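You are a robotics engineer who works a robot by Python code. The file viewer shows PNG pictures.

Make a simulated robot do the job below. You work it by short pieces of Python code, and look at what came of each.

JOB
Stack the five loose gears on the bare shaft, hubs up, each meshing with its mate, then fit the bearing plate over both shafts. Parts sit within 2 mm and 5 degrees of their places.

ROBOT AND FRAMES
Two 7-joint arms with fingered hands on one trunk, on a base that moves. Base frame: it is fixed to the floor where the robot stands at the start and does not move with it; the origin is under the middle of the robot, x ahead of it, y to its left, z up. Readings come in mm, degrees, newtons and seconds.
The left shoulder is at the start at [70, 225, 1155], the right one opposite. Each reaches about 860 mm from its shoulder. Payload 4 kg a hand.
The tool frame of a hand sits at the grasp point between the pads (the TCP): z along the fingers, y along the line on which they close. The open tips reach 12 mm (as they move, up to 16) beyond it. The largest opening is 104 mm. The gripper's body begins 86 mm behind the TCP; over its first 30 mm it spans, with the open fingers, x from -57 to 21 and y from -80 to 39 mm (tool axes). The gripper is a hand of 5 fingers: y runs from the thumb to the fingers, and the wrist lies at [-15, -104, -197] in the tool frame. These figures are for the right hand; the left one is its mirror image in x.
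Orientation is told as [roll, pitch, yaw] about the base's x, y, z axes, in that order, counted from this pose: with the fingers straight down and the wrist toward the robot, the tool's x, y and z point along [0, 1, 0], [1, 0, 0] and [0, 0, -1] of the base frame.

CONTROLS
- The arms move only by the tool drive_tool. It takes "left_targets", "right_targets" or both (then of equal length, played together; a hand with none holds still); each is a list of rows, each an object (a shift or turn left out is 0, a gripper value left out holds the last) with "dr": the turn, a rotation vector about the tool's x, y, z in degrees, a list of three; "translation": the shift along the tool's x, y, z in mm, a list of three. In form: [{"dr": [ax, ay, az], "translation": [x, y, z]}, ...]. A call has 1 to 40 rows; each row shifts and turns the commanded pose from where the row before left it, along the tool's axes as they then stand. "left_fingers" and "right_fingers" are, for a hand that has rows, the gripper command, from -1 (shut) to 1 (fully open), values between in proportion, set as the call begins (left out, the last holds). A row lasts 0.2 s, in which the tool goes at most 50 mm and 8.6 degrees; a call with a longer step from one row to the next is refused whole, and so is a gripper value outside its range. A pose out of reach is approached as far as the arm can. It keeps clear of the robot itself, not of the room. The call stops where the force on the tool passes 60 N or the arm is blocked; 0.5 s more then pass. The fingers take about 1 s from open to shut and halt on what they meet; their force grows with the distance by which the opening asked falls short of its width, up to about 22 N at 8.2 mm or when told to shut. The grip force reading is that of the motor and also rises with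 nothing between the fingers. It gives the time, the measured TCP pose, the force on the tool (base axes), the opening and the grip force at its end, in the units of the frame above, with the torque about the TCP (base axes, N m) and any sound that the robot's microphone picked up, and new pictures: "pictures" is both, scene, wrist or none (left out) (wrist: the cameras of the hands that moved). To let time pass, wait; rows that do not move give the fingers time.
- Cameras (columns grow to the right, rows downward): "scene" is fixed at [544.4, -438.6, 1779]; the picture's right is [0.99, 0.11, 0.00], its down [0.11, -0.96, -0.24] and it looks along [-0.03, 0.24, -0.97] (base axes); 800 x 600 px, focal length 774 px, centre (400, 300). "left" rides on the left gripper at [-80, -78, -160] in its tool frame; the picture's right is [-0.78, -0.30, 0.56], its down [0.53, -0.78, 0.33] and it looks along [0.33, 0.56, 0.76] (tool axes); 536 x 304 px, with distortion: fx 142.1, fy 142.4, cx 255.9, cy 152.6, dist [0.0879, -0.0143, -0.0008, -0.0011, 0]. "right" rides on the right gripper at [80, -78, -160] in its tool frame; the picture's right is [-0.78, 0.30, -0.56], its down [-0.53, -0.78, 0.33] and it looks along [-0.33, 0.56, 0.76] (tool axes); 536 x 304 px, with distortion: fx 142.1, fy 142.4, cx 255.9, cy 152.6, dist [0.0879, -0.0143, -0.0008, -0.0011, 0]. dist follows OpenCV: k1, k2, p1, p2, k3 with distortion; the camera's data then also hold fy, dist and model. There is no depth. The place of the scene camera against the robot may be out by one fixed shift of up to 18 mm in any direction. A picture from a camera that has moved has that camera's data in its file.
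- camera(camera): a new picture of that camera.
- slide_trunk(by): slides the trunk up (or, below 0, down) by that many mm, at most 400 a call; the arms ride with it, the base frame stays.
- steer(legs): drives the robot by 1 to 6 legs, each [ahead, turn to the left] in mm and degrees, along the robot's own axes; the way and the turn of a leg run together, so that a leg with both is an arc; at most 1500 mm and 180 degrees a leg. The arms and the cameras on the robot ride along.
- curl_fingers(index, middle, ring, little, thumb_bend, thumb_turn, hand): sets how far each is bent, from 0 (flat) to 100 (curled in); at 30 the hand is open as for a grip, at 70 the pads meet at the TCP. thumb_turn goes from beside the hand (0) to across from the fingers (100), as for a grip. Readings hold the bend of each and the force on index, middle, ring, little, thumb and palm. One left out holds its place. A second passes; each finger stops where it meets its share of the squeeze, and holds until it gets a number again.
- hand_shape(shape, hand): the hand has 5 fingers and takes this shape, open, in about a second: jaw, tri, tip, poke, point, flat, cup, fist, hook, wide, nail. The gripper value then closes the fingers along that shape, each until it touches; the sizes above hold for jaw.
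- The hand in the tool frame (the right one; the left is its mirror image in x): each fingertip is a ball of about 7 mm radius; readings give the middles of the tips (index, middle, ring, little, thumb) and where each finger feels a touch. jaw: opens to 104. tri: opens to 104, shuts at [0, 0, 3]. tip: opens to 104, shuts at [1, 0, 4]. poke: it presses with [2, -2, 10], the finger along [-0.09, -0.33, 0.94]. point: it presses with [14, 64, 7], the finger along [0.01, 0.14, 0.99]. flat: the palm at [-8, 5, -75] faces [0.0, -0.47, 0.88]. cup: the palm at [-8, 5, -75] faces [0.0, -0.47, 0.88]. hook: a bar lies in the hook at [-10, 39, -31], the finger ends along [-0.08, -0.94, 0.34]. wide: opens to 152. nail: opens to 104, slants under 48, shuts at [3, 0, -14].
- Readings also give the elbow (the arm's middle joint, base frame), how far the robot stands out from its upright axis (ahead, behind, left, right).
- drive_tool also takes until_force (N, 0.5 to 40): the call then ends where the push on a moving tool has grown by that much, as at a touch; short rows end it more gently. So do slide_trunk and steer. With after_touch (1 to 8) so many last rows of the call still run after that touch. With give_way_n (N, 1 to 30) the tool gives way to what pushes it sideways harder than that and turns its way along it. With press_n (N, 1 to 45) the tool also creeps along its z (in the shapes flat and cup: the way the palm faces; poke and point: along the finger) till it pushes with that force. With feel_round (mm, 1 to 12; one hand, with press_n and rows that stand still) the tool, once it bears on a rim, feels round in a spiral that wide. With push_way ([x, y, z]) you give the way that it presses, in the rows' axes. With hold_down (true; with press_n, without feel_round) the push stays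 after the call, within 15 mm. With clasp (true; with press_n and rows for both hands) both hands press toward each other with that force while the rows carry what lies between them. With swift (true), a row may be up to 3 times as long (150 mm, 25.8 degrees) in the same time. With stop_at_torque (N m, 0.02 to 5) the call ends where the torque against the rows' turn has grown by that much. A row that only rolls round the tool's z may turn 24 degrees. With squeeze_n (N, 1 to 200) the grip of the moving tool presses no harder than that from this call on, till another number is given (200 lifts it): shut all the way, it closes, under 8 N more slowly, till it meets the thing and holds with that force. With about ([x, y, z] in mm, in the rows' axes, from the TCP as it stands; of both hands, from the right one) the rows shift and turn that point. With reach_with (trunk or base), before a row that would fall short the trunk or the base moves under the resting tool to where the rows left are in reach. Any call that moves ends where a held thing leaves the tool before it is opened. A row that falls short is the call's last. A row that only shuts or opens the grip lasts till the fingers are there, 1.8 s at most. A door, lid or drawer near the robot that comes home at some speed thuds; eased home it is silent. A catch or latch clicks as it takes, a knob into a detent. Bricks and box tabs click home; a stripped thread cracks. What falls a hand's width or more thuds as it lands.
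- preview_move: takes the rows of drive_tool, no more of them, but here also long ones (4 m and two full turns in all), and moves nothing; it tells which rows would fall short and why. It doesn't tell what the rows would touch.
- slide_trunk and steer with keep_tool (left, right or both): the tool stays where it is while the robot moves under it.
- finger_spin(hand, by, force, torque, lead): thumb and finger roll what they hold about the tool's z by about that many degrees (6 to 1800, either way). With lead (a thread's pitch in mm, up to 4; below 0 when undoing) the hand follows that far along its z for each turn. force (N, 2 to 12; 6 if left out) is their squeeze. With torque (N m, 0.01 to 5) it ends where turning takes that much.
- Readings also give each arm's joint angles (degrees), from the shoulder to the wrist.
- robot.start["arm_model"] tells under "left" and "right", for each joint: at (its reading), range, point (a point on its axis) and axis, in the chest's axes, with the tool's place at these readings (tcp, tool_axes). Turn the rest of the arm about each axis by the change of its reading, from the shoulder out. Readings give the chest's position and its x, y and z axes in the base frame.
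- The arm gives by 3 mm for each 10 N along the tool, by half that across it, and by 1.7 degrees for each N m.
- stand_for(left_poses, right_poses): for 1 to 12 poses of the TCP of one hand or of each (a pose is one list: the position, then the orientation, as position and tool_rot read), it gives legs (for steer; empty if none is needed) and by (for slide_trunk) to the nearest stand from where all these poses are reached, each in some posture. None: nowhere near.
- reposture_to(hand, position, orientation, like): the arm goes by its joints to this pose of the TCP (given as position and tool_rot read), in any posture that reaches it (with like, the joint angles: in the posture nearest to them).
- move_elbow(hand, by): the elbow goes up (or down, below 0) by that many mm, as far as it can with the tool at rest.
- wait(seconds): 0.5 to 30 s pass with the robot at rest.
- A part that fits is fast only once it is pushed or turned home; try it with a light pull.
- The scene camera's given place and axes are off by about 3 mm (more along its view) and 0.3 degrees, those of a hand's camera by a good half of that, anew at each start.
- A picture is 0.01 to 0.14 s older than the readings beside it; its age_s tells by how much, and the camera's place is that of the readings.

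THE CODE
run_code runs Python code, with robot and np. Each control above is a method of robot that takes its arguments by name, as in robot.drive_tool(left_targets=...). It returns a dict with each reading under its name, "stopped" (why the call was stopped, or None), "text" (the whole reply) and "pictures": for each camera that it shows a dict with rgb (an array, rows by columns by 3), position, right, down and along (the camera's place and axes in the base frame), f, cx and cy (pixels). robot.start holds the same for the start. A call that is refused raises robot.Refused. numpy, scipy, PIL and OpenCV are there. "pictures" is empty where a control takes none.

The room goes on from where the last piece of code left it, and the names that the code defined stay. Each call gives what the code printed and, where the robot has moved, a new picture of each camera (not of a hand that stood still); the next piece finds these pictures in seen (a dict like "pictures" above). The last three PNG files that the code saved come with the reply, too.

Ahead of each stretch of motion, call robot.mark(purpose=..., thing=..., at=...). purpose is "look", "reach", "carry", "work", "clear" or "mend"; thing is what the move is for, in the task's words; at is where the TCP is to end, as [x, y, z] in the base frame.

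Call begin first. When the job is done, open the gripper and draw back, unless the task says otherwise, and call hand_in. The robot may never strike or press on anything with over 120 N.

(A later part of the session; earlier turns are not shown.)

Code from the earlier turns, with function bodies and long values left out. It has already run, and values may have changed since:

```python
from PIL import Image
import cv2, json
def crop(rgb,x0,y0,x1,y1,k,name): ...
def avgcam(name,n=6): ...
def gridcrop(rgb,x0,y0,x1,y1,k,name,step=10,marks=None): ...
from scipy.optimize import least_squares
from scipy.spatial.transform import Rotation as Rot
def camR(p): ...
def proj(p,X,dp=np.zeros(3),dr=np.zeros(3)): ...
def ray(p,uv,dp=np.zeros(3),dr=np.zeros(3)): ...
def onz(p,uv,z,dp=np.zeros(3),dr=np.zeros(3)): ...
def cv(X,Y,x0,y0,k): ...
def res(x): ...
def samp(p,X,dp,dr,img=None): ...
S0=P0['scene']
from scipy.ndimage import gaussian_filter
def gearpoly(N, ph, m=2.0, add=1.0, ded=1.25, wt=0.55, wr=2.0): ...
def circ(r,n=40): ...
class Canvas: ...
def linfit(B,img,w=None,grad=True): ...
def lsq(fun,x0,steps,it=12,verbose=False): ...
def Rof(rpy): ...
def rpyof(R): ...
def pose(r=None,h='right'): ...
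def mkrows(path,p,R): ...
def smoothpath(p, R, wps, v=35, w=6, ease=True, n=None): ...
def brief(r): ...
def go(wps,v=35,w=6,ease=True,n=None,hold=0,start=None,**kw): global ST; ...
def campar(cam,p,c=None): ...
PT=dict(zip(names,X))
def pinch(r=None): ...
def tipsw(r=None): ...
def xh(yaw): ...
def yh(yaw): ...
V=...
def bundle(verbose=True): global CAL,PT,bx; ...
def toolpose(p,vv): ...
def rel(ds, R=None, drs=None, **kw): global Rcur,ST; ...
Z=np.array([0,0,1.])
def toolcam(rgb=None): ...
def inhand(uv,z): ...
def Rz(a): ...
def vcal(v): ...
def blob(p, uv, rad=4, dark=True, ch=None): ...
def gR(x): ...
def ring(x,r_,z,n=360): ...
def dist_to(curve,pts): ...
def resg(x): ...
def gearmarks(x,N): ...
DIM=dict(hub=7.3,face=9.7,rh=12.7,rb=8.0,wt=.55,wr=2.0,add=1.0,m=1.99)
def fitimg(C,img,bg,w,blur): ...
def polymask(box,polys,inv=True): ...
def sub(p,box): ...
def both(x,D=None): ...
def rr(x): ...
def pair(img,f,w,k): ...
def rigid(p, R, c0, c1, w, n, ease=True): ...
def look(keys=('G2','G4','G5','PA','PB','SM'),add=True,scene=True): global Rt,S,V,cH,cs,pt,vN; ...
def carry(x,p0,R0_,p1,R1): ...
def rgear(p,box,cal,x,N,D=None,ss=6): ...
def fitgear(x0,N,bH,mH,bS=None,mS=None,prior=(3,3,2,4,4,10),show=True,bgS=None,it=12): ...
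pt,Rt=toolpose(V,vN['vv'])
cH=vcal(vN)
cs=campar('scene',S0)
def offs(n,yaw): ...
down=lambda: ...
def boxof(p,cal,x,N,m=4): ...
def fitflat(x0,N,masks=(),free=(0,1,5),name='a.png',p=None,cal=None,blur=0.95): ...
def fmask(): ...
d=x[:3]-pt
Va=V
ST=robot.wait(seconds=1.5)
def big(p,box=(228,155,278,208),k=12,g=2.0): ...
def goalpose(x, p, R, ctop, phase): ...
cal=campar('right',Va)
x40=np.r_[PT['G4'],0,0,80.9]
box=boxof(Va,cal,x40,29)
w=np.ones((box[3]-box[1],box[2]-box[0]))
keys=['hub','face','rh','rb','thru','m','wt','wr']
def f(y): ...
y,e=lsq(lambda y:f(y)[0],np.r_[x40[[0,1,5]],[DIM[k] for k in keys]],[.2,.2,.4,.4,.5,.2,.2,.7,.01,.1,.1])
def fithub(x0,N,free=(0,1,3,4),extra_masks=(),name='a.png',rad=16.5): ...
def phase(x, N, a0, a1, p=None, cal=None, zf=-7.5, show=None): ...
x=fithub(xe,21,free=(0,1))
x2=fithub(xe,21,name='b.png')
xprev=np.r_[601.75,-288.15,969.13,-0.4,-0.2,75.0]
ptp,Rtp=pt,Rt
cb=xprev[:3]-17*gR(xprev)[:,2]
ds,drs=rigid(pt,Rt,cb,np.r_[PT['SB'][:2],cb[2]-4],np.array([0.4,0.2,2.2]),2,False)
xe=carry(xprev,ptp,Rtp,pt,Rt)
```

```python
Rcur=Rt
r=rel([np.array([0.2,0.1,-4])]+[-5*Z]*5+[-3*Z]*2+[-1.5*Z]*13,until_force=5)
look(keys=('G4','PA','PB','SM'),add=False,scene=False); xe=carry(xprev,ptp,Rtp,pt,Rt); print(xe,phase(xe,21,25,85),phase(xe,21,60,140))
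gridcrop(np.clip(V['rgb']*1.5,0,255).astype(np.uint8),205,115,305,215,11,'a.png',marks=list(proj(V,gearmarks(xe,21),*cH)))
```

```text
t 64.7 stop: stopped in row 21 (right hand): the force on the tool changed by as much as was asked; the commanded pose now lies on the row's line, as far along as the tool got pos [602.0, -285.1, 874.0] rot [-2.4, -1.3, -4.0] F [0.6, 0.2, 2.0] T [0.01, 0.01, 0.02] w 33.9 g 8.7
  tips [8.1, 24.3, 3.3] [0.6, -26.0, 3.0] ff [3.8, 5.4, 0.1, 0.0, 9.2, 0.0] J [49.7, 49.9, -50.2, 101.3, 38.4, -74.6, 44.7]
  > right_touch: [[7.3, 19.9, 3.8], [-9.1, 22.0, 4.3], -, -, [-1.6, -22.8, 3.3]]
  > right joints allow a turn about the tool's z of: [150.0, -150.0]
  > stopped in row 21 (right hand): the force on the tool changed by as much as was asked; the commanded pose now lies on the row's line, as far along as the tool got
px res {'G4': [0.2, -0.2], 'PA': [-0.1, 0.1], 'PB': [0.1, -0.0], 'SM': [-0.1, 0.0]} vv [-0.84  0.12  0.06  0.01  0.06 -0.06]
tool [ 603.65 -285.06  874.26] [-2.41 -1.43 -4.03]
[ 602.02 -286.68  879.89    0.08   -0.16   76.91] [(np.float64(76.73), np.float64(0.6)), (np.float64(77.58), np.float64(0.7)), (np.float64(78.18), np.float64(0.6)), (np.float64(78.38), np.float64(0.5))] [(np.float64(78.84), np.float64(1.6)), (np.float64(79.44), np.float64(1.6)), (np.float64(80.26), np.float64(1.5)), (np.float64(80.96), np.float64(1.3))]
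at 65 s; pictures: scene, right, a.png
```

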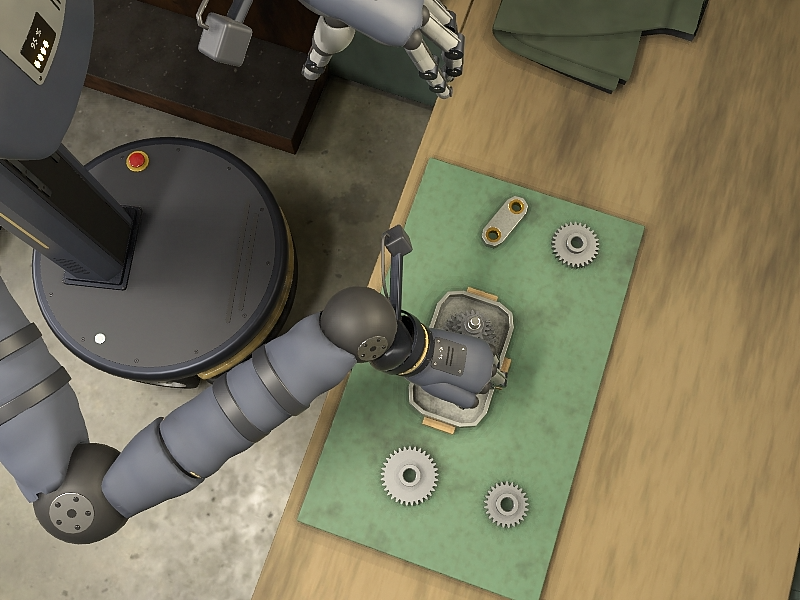

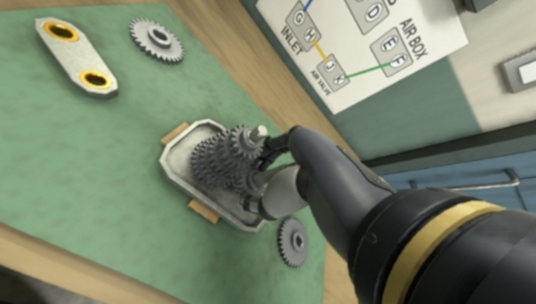

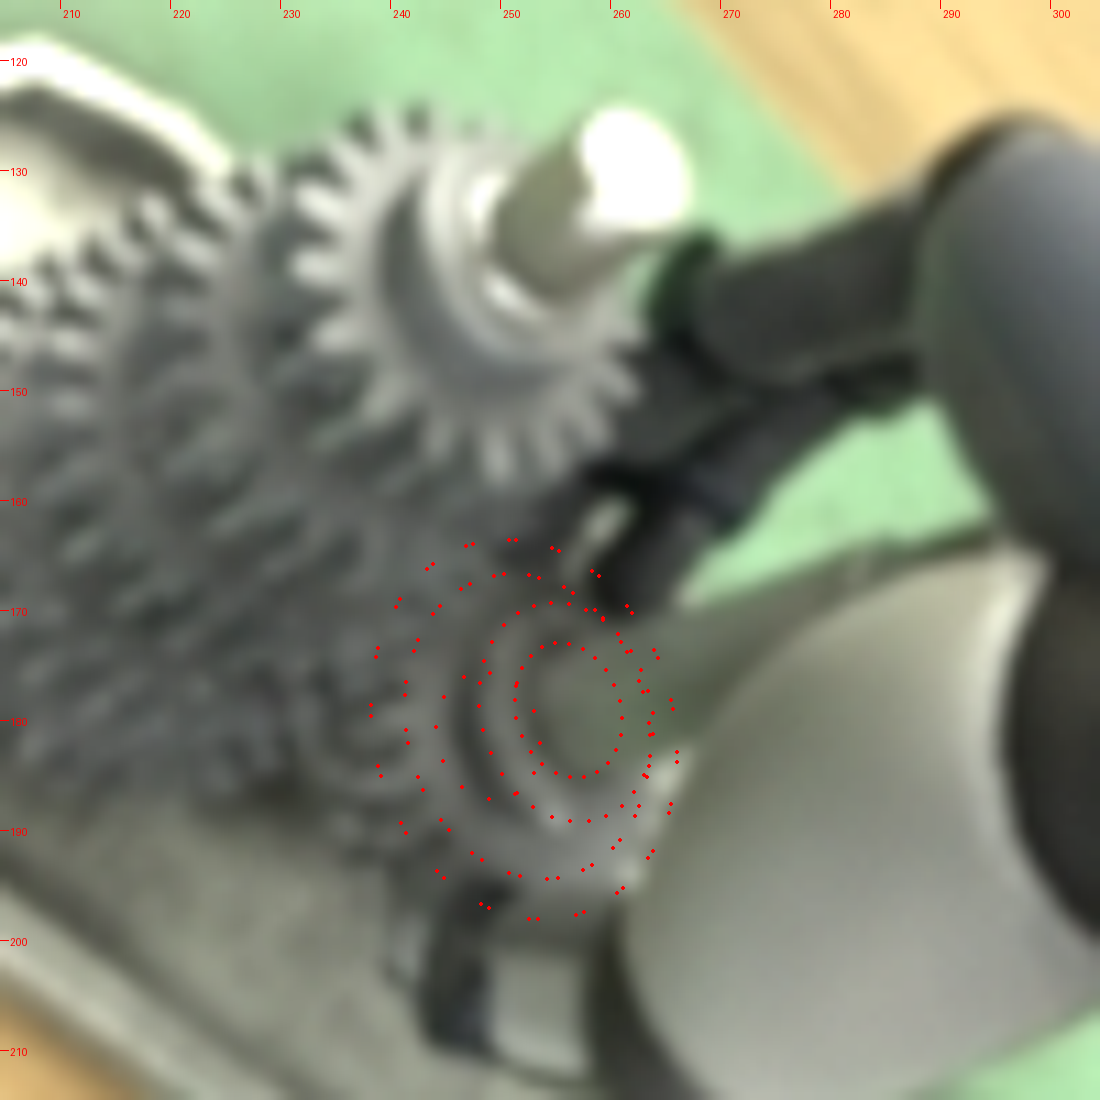

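```python
robot.mark(purpose="clear",thing="gear with 21 teeth",at=[600,-320,912])
Rcur=Rt; p0=pt.copy()
r=rel([0*Z,0*Z,0*Z,3*Z,8*Z,12*Z-2*xh(-6)],right_fingers=0.19); p0=p0+23*Z-2*xh(-6)
yaw=-7.9; Rg=Rof([0,0,yaw]); tgt=np.r_[PT['G3'][:2],856]
robot.mark(purpose="reach",thing="gear with 25 teeth",at=[float(tgt[0]),float(tgt[1]),843])
r=go([(p0+14*Z-35*xh(-6),Rcur),(tgt+[-14,24,32],Rg),(tgt+[0,0,8],Rg),(tgt,Rg)],v=26,start=(p0,Rcur),hold=1); print(ST['right_fingertips'])
Rcur=Rg
look(keys=('SM','SB'),add=False)
x=fitflat(np.r_[PT['G3'],0,0,78.5],25,masks=fmask()); d=x[:3]-pt; print('gear from TCP',d@xh(yaw),d@yh(yaw),d[2])
gridcrop(np.clip(V['rgb']*1.3,0,255).astype(np.uint8),20,60,200,240,6,'b.png',marks=list(proj(V,np.array([PT['SM'],PT['SB']]),*cH)))
gridcrop(S['rgb'],425,300,515,400,10,'c.png')
```

```text
t 67.2 stop: None pos [602.4, -286.0, 897.8] rot [-2.4, -1.2, -4.0] F [-0.2, 0.2, -0.4] T [-0.04, 0.0, -0.01] w 63.3 g 0.0
  tips [8.3, 37.7, 4.4] [-0.2, -38.8, 2.7] ff [0.0, 0.0, 0.0, 0.0, 0.0, 0.0] J [51.5, 50.5, -49.0, 102.5, 40.4, -77.1, 43.9]
  > right joints allow a turn about the tool's z of: [150.0, -180.0]
t 69.8 stop: None pos [675.4, -433.2, 855.7] rot [-0.2, 0.3, -7.9] F [0.3, -0.3, -0.3] T [-0.02, 0.01, -0.01] w 63.3 g 0.0
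  tips [8.3, 37.7, 4.4] [-0.2, -38.8, 2.7] ff [0.1, 0.0, 0.1, 0.0, 0.0, 0.1] J [53.9, 48.8, -44.8, 68.5, 50.9, -60.7, 19.3]
  > right joints allow a turn about the tool's z of: [100.0, -60.0]
[[8.3, 37.7, 4.4], [-8.4, 37.9, 3.4], [-24.5, -7.7, -56.4], [-36.1, -8.5, -61.7], [-0.2, -38.8, 2.7]]
Traceback (most recent call last):
  File "code50", line 9, in <module>
    look(keys=('SM','SB'),add=False)
    ~~~~^^^^^^^^^^^^^^^^^^^^^^^^^^^^
  File "code24", line 19, in look
    o[k]=blob(V,pr[k],sc_*{'G':9,'P':9,'S':7}[k[0]],k[0]!='S',0 if k[0]=='P' else None)
         ~~~~^^^^^^^^^^^^^^^^^^^^^^^^^^^^^^^^^^^^^^^^^^^^^^^^^^^^^^^^^^^^^^^^^^^^^^^^^^
  File "code22", line 7, in blob
    yy,xx=np.mgrid[-rad:rad+.01:.25,-rad:rad+.01:.25]; m=xx**2+yy**2<=rad**2
          ~~~~~~~~^^^^^^^^^^^^^^^^^^^^^^^^^^^^^^^^^^^
numpy._core._exceptions._ArrayMemoryError: Unable to allocate 932. TiB for an array with shape (2, 8002089, 8002089) and data type float64
at 70 s; pictures: scene, right
```

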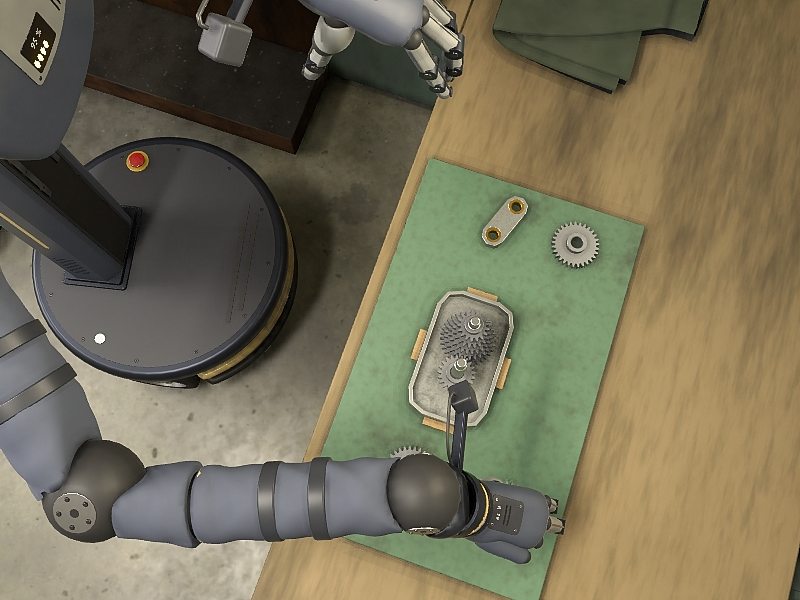

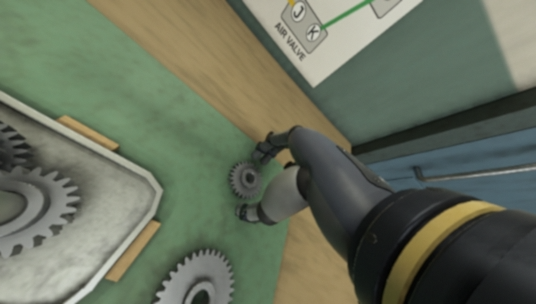

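```python
look(keys=('G3',),add=False)
x=fitflat(np.r_[PT['G3'],0,0,78.5],25,masks=fmask()); d=x[:3]-pt; print('gear from TCP',d@xh(yaw),d@yh(yaw),d[2])
gridcrop(S['rgb'],425,300,515,400,10,'c.png',marks=proj(S,gearmarks(np.r_[PT['SB'][:2],879.8,0,0,77.2],21),*cs))
def matephase(p):
    out={}
    for i,N in enumerate([33,29,25,21,17]):
        x=np.r_[PT['SM'][:2],862.7+17*i,0,0,77.2+180+180/N]; out[N]=np.round(np.mean([a[0] for a in phase(x,N,265,350,p,cs)])-x[5],2)
    return out
print('mate phase offsets: start',matephase(S0),'now',matephase(S))
```

```text
px res {'G3': [0.1, 0.0]} vv [-0.43 -0.49  0.53  0.05 -0.02 -0.08]
tool [ 675.48 -435.02  855.9 ] [-0.27  0.31 -7.84]
fit [ 676.71 -433.31  848.96    0.      0.     78.05] rms 9.394702711899805
gear from TCP 1.8646286814350241 0.9854728971158917 -6.937660446768632
mate phase offsets: start {33: np.float64(-0.19), 29: np.float64(-0.85), 25: np.float64(-0.96), 21: np.float64(-0.58), 17: np.float64(-0.64)} now {33: np.float64(0.22), 29: np.float64(-0.64), 25: np.float64(-0.63), 21: np.float64(-0.42), 17: np.float64(-0.41)}
at 70 s; pictures: a.png, c.png
```

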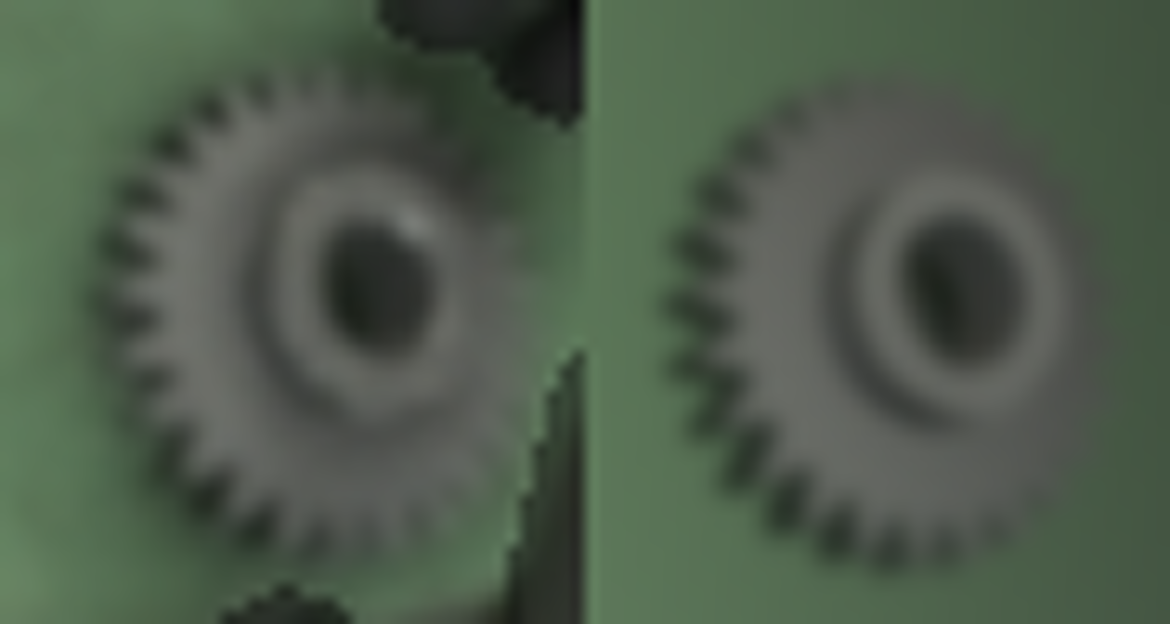

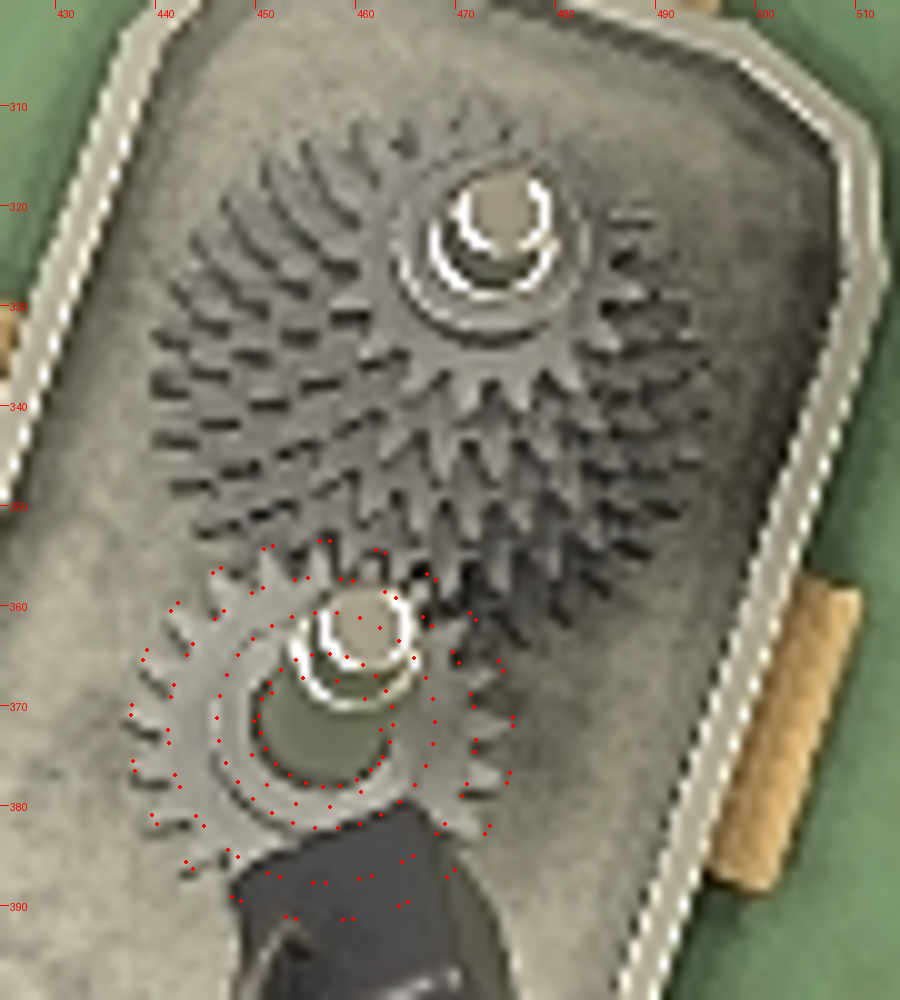

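```python
PH=77.5
def land(lat,dz,yaw,dpitch=0.0):
    global Rcur
    rows=[lat-(dz-7)*0.55*Z,-(dz-7)*0.45*Z,-2*Z]+[-1*Z]*9
    R_=Rot.from_rotvec(dpitch*xh(yaw),degrees=True).as_matrix()@Rcur
    r=rel(rows,drs=[dpitch*xh(yaw)]+[0*Z]*(len(rows)-1),until_force=4); Rcur=R_
    return rel([0*Z]*3,press_n=5,push_way=down())
Rcur=Rt
r=land(1.8*xh(yaw)+1.1*yh(yaw),12.5,yaw,-0.2)
ff=ST['right_finger forces']
if ff[4]>0.5 and abs(ST['right_position'][2]-843.6)<2.2:
    r=rel([0*Z]*5,right_fingers=-1,squeeze_n=10,press_n=4,push_way=down()); print(ST['right_fingertips'])
    look(keys=('G3',),add=False,scene=False); Vm=V
    x=fitflat(np.r_[PT['G3'],0,0,78.3],25,masks=fmask()); d=x[:3]-pt; print('gear from TCP',d@xh(yaw),d@yh(yaw),d[2])
    xm=x.copy(); xmh=fithub(x,25,free=(0,1,3,4),name='b.png'); ptp,Rtp=pt,Rt; Rcur=Rt
    robot.mark(purpose="carry",thing="gear with 25 teeth",at=[602,-287,891])
    r=rel([2*Z,3*Z,4*Z,0*Z]); print(ST['right_fingertips'])
    V=avgcam('right',4); Image.fromarray(np.hstack([big(Vm),big(V)])).save('c.png')
```

```text
t 72.5 stop: stopped in row 11 (right hand): the force on the tool changed by as much as was asked; the commanded pose now lies on the row's line, as far along as the tool got pos [680.0, -430.5, 844.3] rot [-0.1, -0.2, -7.9] F [-0.2, 0.2, 0.7] T [0.01, -0.03, 0.03] w 59.9 g 0.1
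  tips [8.3, 37.7, 4.4] [0.5, -39.2, 1.8] ff [0.0, 0.7, 0.0, 0.0, 0.0, 0.1] J [53.0, 47.8, -44.9, 67.4, 50.0, -58.9, 19.5]
  > right_touch: [-, [-13.1, 38.4, 11.8], -, -, -]
  > right joints allow a turn about the tool's z of: [90.0, -60.0]
  > stopped in row 11 (right hand): the force on the tool changed by as much as was asked; the commanded pose now lies on the row's line, as far along as the tool got
t 73.6 stop: None pos [680.1, -430.5, 844.2] rot [0.0, -0.2, -7.9] F [0.7, -1.0, 6.0] T [0.04, 0.23, 0.0] w 62.3 g 0.1
  tips [8.3, 37.7, 4.4] [0.1, -38.7, 2.9] ff [0.0, 0.3, 0.0, 0.0, 5.2, 0.0] J [53.0, 47.7, -44.8, 67.0, 50.1, -58.7, 19.3]
  > left_mean force: [0.17, 0.05, -0.04]
  > right_mean force: [0.46, -0.09, 3.15]
  > right_touch: [-, [-13.3, 38.2, 12.4], -, -, [3.9, -43.4, 12.0]]
  > right joints allow a turn about the tool's z of: [90.0, -50.0]
t 75.1 stop: None pos [678.9, -429.9, 843.8] rot [0.0, -0.1, -7.9] F [-1.2, 0.7, 5.6] T [0.04, 0.16, 0.01] w 51.4 g 0.1
  tips [8.7, 31.4, 3.9] [-0.9, -35.8, 3.3] ff [0.1, 1.9, 0.1, 0.0, 4.2, 0.0] J [53.0, 47.7, -44.8, 67.2, 50.2, -58.9, 19.3]
  > left_mean force: [-0.11, 0.14, 0.02]
  > right_mean force: [-0.24, 0.25, 4.29]
  > right_touch: [-, [-12.0, 27.7, 8.5], -, -, [3.4, -40.0, 12.2]]
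  > right joints allow a turn about the tool's z of: [90.0, -50.0]
[[8.7, 31.4, 3.9], [-8.8, 31.6, 3.3], [-24.5, -7.7, -56.4], [-36.1, -8.5, -61.7], [-0.9, -35.8, 3.3]]
px res {'G3': [0.2, -0.1]} vv [ 0.55 -0.88  1.96 -0.01 -0.06 -0.05]
tool [ 680.21 -431.85  844.44] [-0.08 -0.12 -7.85]
fit [ 677.55 -433.49  848.96    0.      0.     78.72] rms 6.6569917216128145
gear from TCP -1.9971125391346272 -2.410796645209496 4.522952345537874
hub fit [ 677.22 -433.86  848.96   -0.24    5.91   78.72] rms 3.2742387570628617
t 76.4 stop: None pos [679.6, -431.2, 850.6] rot [0.0, -0.1, -7.9] F [0.8, 0.2, 1.5] T [0.02, 0.04, -0.02] w 38.5 g 10.2
  tips [8.8, 26.4, 3.5] [0.1, -28.2, 3.0] ff [3.8, 4.8, 0.0, 0.1, 8.7, 0.1] J [53.6, 47.9, -44.6, 67.6, 50.3, -59.8, 19.3]
  > right_touch: [[8.1, 20.8, 3.6], [-9.0, 22.2, 2.7], -, -, [-1.8, -29.0, 11.2]]
  > right joints allow a turn about the tool's z of: [90.0, -60.0]
[[8.8, 26.4, 3.5], [-8.3, 27.3, 4.0], [-24.8, -5.7, -62.8], [-36.1, -7.7, -69.0], [0.1, -28.2, 3.0]]
at 76 s; pictures: scene, right, a.png, b.png, c.png
```

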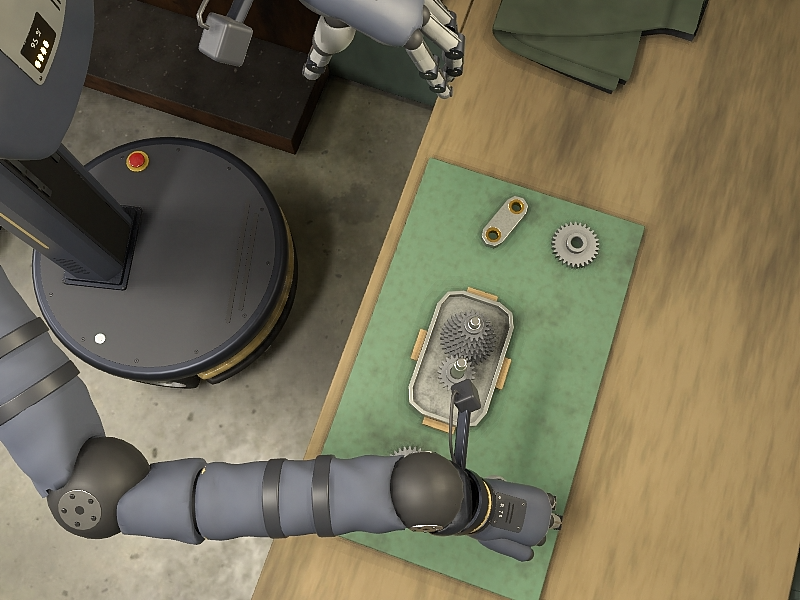

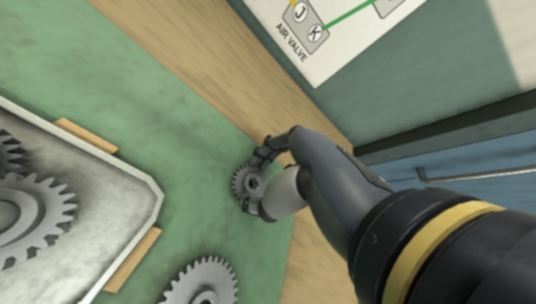

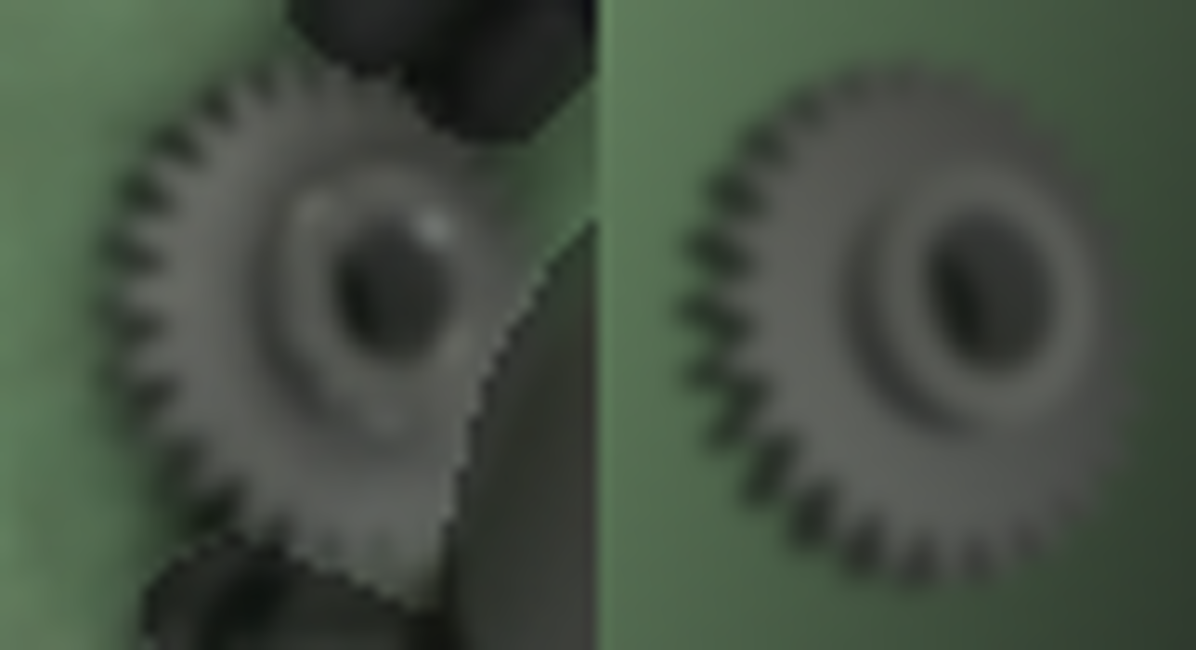

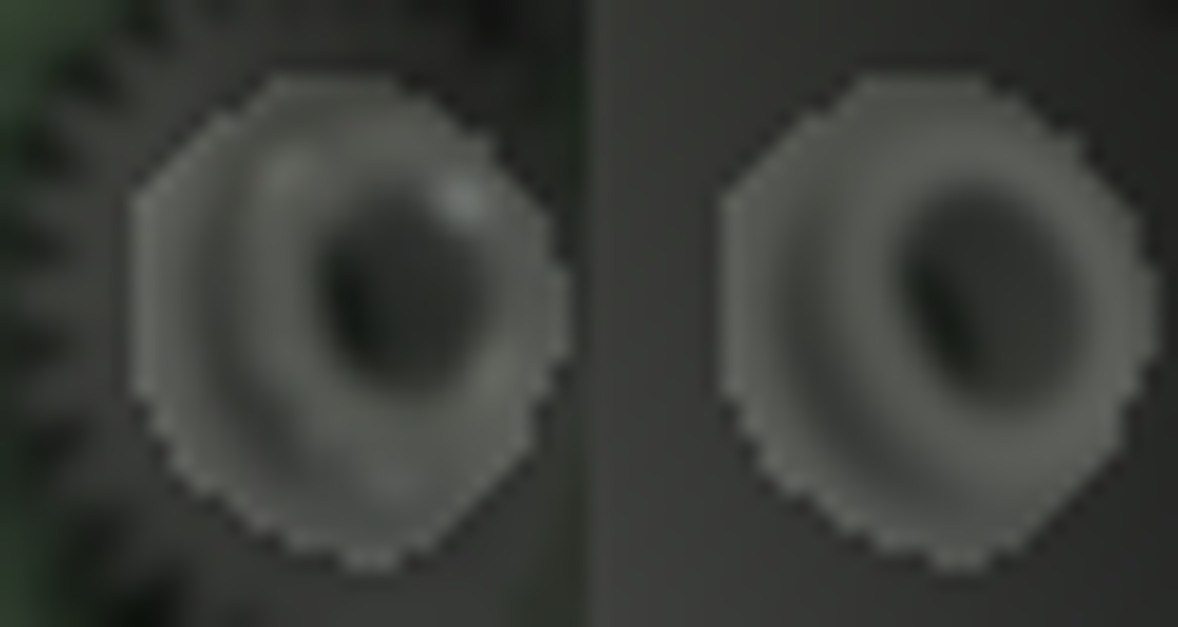

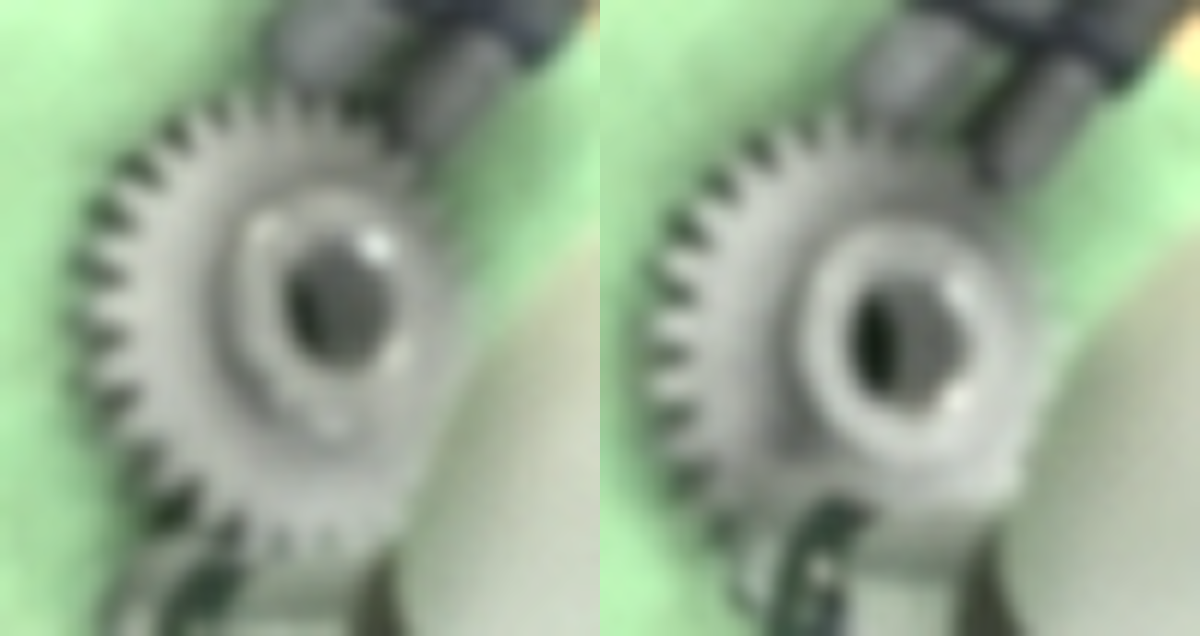

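```python
robot.mark(purpose="mend",thing="gear with 25 teeth",at=[677,-433,843])
r=rel([0*Z,0*Z,0*Z],right_fingers=0.19); print(ST['right_fingertips'])
look(keys=(),add=False,scene=False) if False else None
def look0():
    # hand picture with the pose taken as the mean of both readings
    global V,pt,Rt,cH,vN
    V=avgcam('right',4); V['st']=ST
    def res(vv):
        pm,Rm=pose(V['st']); a,B=toolpose(V,vv)
        return np.r_[vv[:3]/.9,vv[3:]/.15,(a-pm)/.9,Rot.from_matrix(B@Rm.T).as_rotvec(degrees=True)/.15]
    vv=least_squares(res,np.zeros(6)).x; vN=dict(cam='right',p=V,vv=vv,o={}); pt,Rt=toolpose(V,vv); cH=vcal(vN); print('tool',pt,rpyof(Rt))
look0()
x=fitflat(np.r_[PT['G3'],0,0,78.3],25,masks=fmask()); d=x[:3]-pt; print('gear from TCP',d@xh(yaw),d@yh(yaw),d[2])
```

```text
t 78.0 stop: None pos [679.3, -430.5, 850.1] rot [0.0, -0.1, -7.9] F [0.4, -0.6, 0.3] T [0.0, -0.01, 0.02] w 61.2 g 0.0
  tips [9.7, 37.4, 4.5] [0.4, -38.4, 3.3] ff [0.0, 0.0, 0.0, 0.0, 0.0, 0.1] J [53.4, 48.0, -44.6, 67.7, 50.2, -59.7, 19.3]
  > left_mean force: [0.04, 0.25, -0.02]
  > right_mean force: [0.3, -0.1, 0.41]
  > right joints allow a turn about the tool's z of: [90.0, -60.0]
[[9.7, 37.4, 4.5], [-7.6, 37.1, 3.5], [-25.0, -7.3, -56.2], [-36.5, -8.8, -62.6], [0.4, -38.4, 3.3]]
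tool [ 679.75 -430.57  849.45] [-0.09 -0.13 -7.89]
fit [ 675.08 -431.2   848.96    0.      0.     74.14] rms 10.137163716448365
gear from TCP -1.273703054348849 -4.541190259144223 -0.4882931696918149
at 78 s; pictures: scene, right, a.png
```

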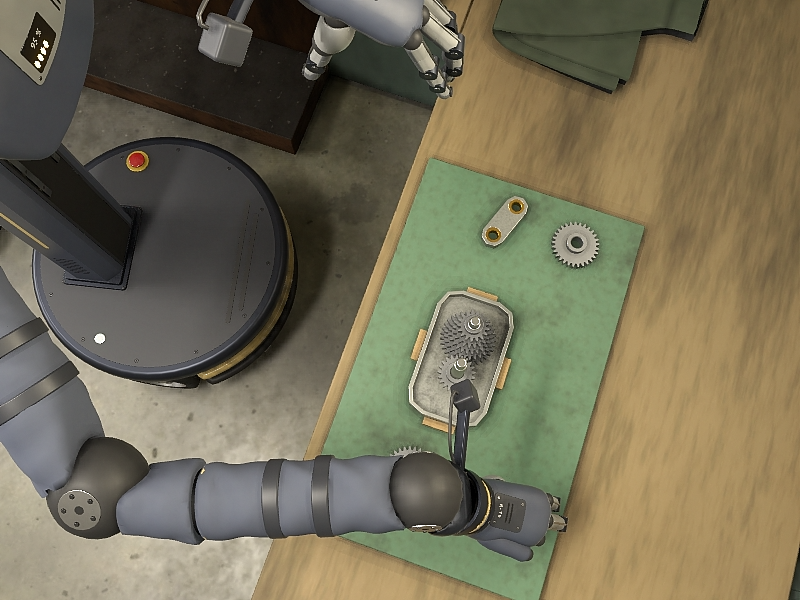

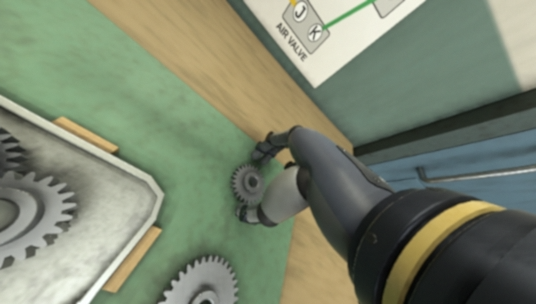

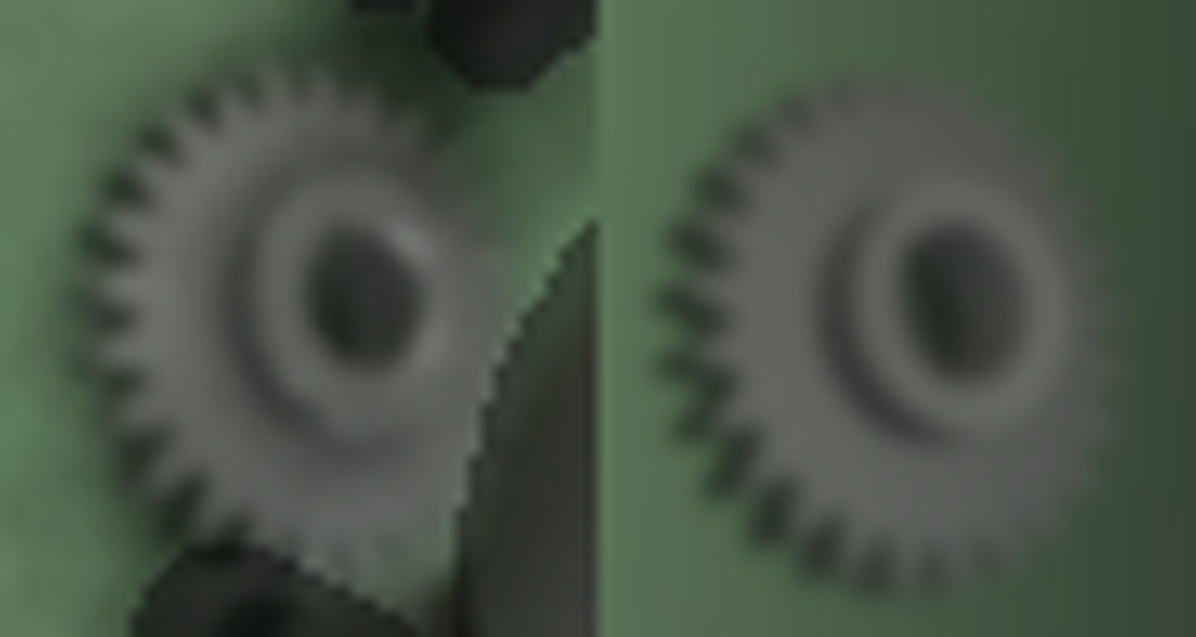

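```python
g3=x.copy(); Rcur=Rt
lat=-1.5*xh(yaw)-3.7*yh(yaw); yaw=-12.3; R_=Rz(-4.4)@Rcur
r=rel([lat/2,lat/2-1*Z,-1.5*Z]+[-1*Z]*8,drs=[-2.2*Z,-2.2*Z]+[0*Z]*9,until_force=4); Rcur=R_
r=rel([0*Z]*2,press_n=3.5,push_way=down())
def grip(sq=10,press=3):
    r=rel([0*Z]*6,right_fingers=-1,squeeze_n=sq,press_n=press,push_way=down())
    for i in range(3):
        if ST['right_grasp_force']>sq*0.75: break
        r=rel([0*Z]*3,press_n=press,push_way=down())
    print(ST['right_fingertips'])
grip()
look0(); Vm=V
x=fitflat(g3,25,masks=fmask()); d=x[:3]-pt; print('gear from TCP',d@xh(yaw),d@yh(yaw),d[2])
```

```text
t 80.5 stop: stopped in row 10 (right hand): the force on the tool changed by as much as was asked; the commanded pose now lies on the row's line, as far along as the tool got pos [674.6, -431.6, 843.6] rot [0.0, -0.3, -12.1] F [0.0, -0.7, 0.9] T [0.02, -0.03, -0.01] w 60.9 g 0.1
  tips [9.7, 37.4, 4.5] [0.4, -38.4, 3.3] ff [0.0, 0.6, 0.0, 0.0, 0.0, 0.1] J [52.1, 48.1, -44.5, 69.5, 46.6, -60.5, 25.7]
  > right_touch: [-, [-13.1, 37.9, 12.1], -, -, -]
  > right joints allow a turn about the tool's z of: [90.0, -60.0]
  > stopped in row 10 (right hand): the force on the tool changed by as much as was asked; the commanded pose now lies on the row's line, as far along as the tool got
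t 81.3 stop: None pos [674.9, -431.9, 843.9] rot [-0.1, -0.4, -12.2] F [0.4, -1.2, 3.5] T [-0.09, -0.11, 0.02] w 60.3 g 0.1
  tips [9.7, 37.4, 4.5] [0.4, -38.4, 3.3] ff [0.0, 3.1, 0.0, 0.0, 0.1, 0.0] J [52.1, 48.1, -44.5, 69.4, 46.4, -60.3, 25.8]
  > left_mean force: [-0.08, 0.3, 0.0]
  > right_mean force: [-0.25, 0.31, 2.5]
  > right_touch: [-, [-10.8, 37.2, 12.5], -, -, -]
  > right joints allow a turn about the tool's z of: [90.0, -60.0]
t 83.0 stop: None pos [674.3, -431.6, 844.5] rot [-0.1, -0.2, -12.2] F [-0.3, 0.0, 3.7] T [0.0, -0.01, -0.05] w 46.3 g 10.0
  tips [9.2, 30.1, 4.4] [0.0, -32.1, 3.3] ff [5.0, 5.2, 0.1, 0.1, 10.8, 0.0] J [52.2, 48.1, -44.5, 69.2, 46.7, -60.5, 25.6]
  > left_mean force: [-0.01, 0.07, 0.04]
  > right_mean force: [0.67, -0.19, 3.5]
  > right_touch: [[7.6, 26.8, 6.0], [-8.1, 26.1, 4.9], -, -, [0.8, -28.1, 5.0]]
  > right joints allow a turn about the tool's z of: [90.0, -60.0]
[[9.2, 30.1, 4.4], [-8.3, 30.8, 4.3], [-24.6, -7.4, -61.1], [-33.9, -8.4, -65.5], [0.0, -32.1, 3.3]]
tool [ 674.9  -432.64  843.98] [ -0.11  -0.15 -12.13]
fit [ 673.68 -431.92  848.96    0.      0.     74.79] rms 6.531893895045225
gear from TCP 0.44497899089550613 -1.344199768315913 4.980426601748036
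at 83 s; pictures: scene, right, a.png
```

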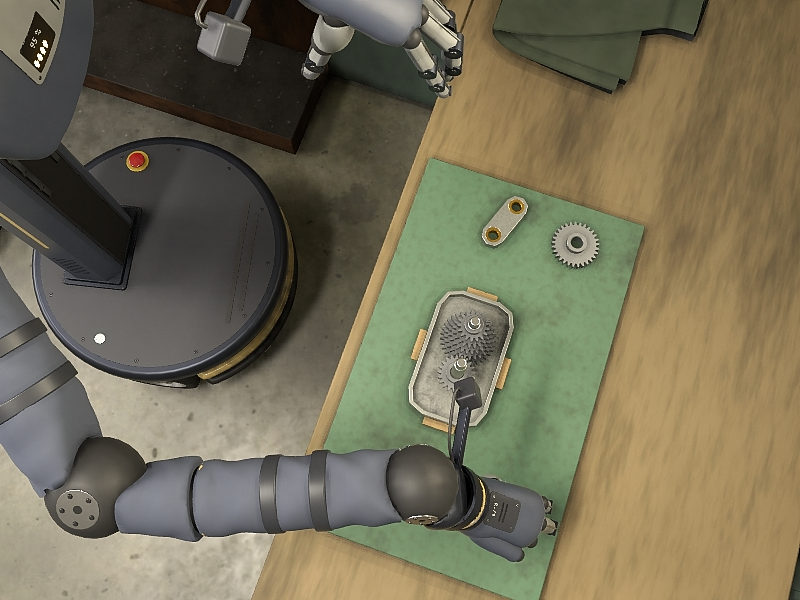

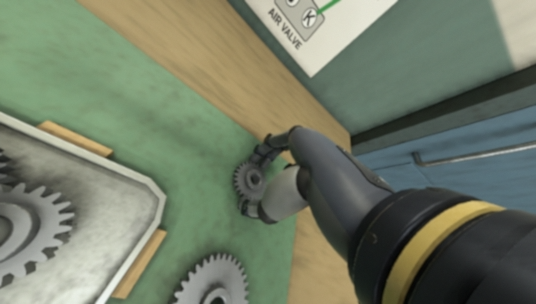

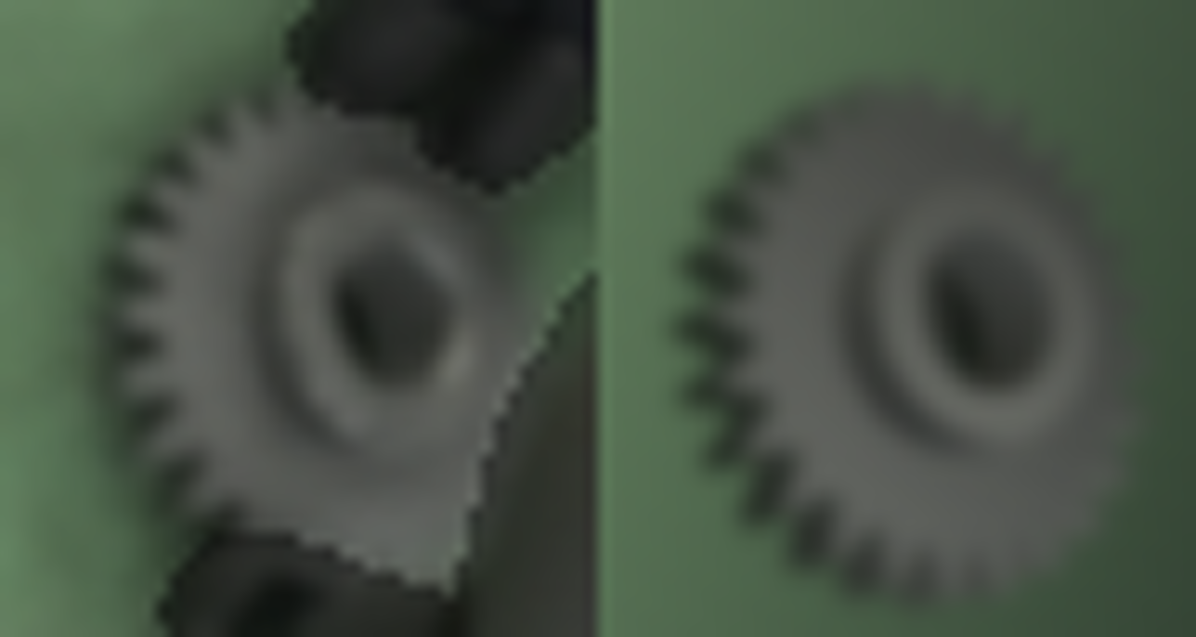

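```python
xm=x.copy(); ptp,Rtp=pt,Rt; Rcur=Rt
robot.mark(purpose="carry",thing="gear with 25 teeth",at=[602,-287,891])
r=rel([2*Z,3*Z,4*Z,0*Z]); print(ST['right_fingertips'])
look0(); xe=carry(xm,ptp,Rtp,pt,Rt); Image.fromarray(np.hstack([big(Vm),big(V)])).save('c.png')
x=fitflat(xe,25,masks=fmask(),free=(0,1,3,4,5))
```

```text
t 84.3 stop: None pos [674.9, -430.8, 851.8] rot [-0.1, -0.2, -12.1] F [0.5, 0.0, -1.5] T [0.01, -0.01, 0.0] w 38.8 g 10.2
  tips [9.7, 27.0, 3.3] [-0.1, -27.3, 3.2] ff [4.0, 4.2, 0.1, 0.0, 8.7, 0.0] J [52.6, 48.4, -44.3, 70.0, 46.8, -61.6, 25.7]
  > right_touch: [[7.4, 21.6, 3.8], [-6.3, 22.4, 4.0], -, -, [-3.9, -29.3, 11.0]]
  > right joints allow a turn about the tool's z of: [90.0, -60.0]
[[9.7, 27.0, 3.3], [-9.7, 26.7, 3.0], [-25.6, -5.0, -66.2], [-37.6, -5.2, -71.0], [-0.1, -27.3, 3.2]]
tool [ 675.61 -431.87  850.81] [ -0.1   -0.14 -12.03]
fit [ 668.88 -428.21  855.79    1.18  -12.8    64.8 ] rms 8.28579254921143
at 84 s; pictures: scene, right, c.png, a.png
```

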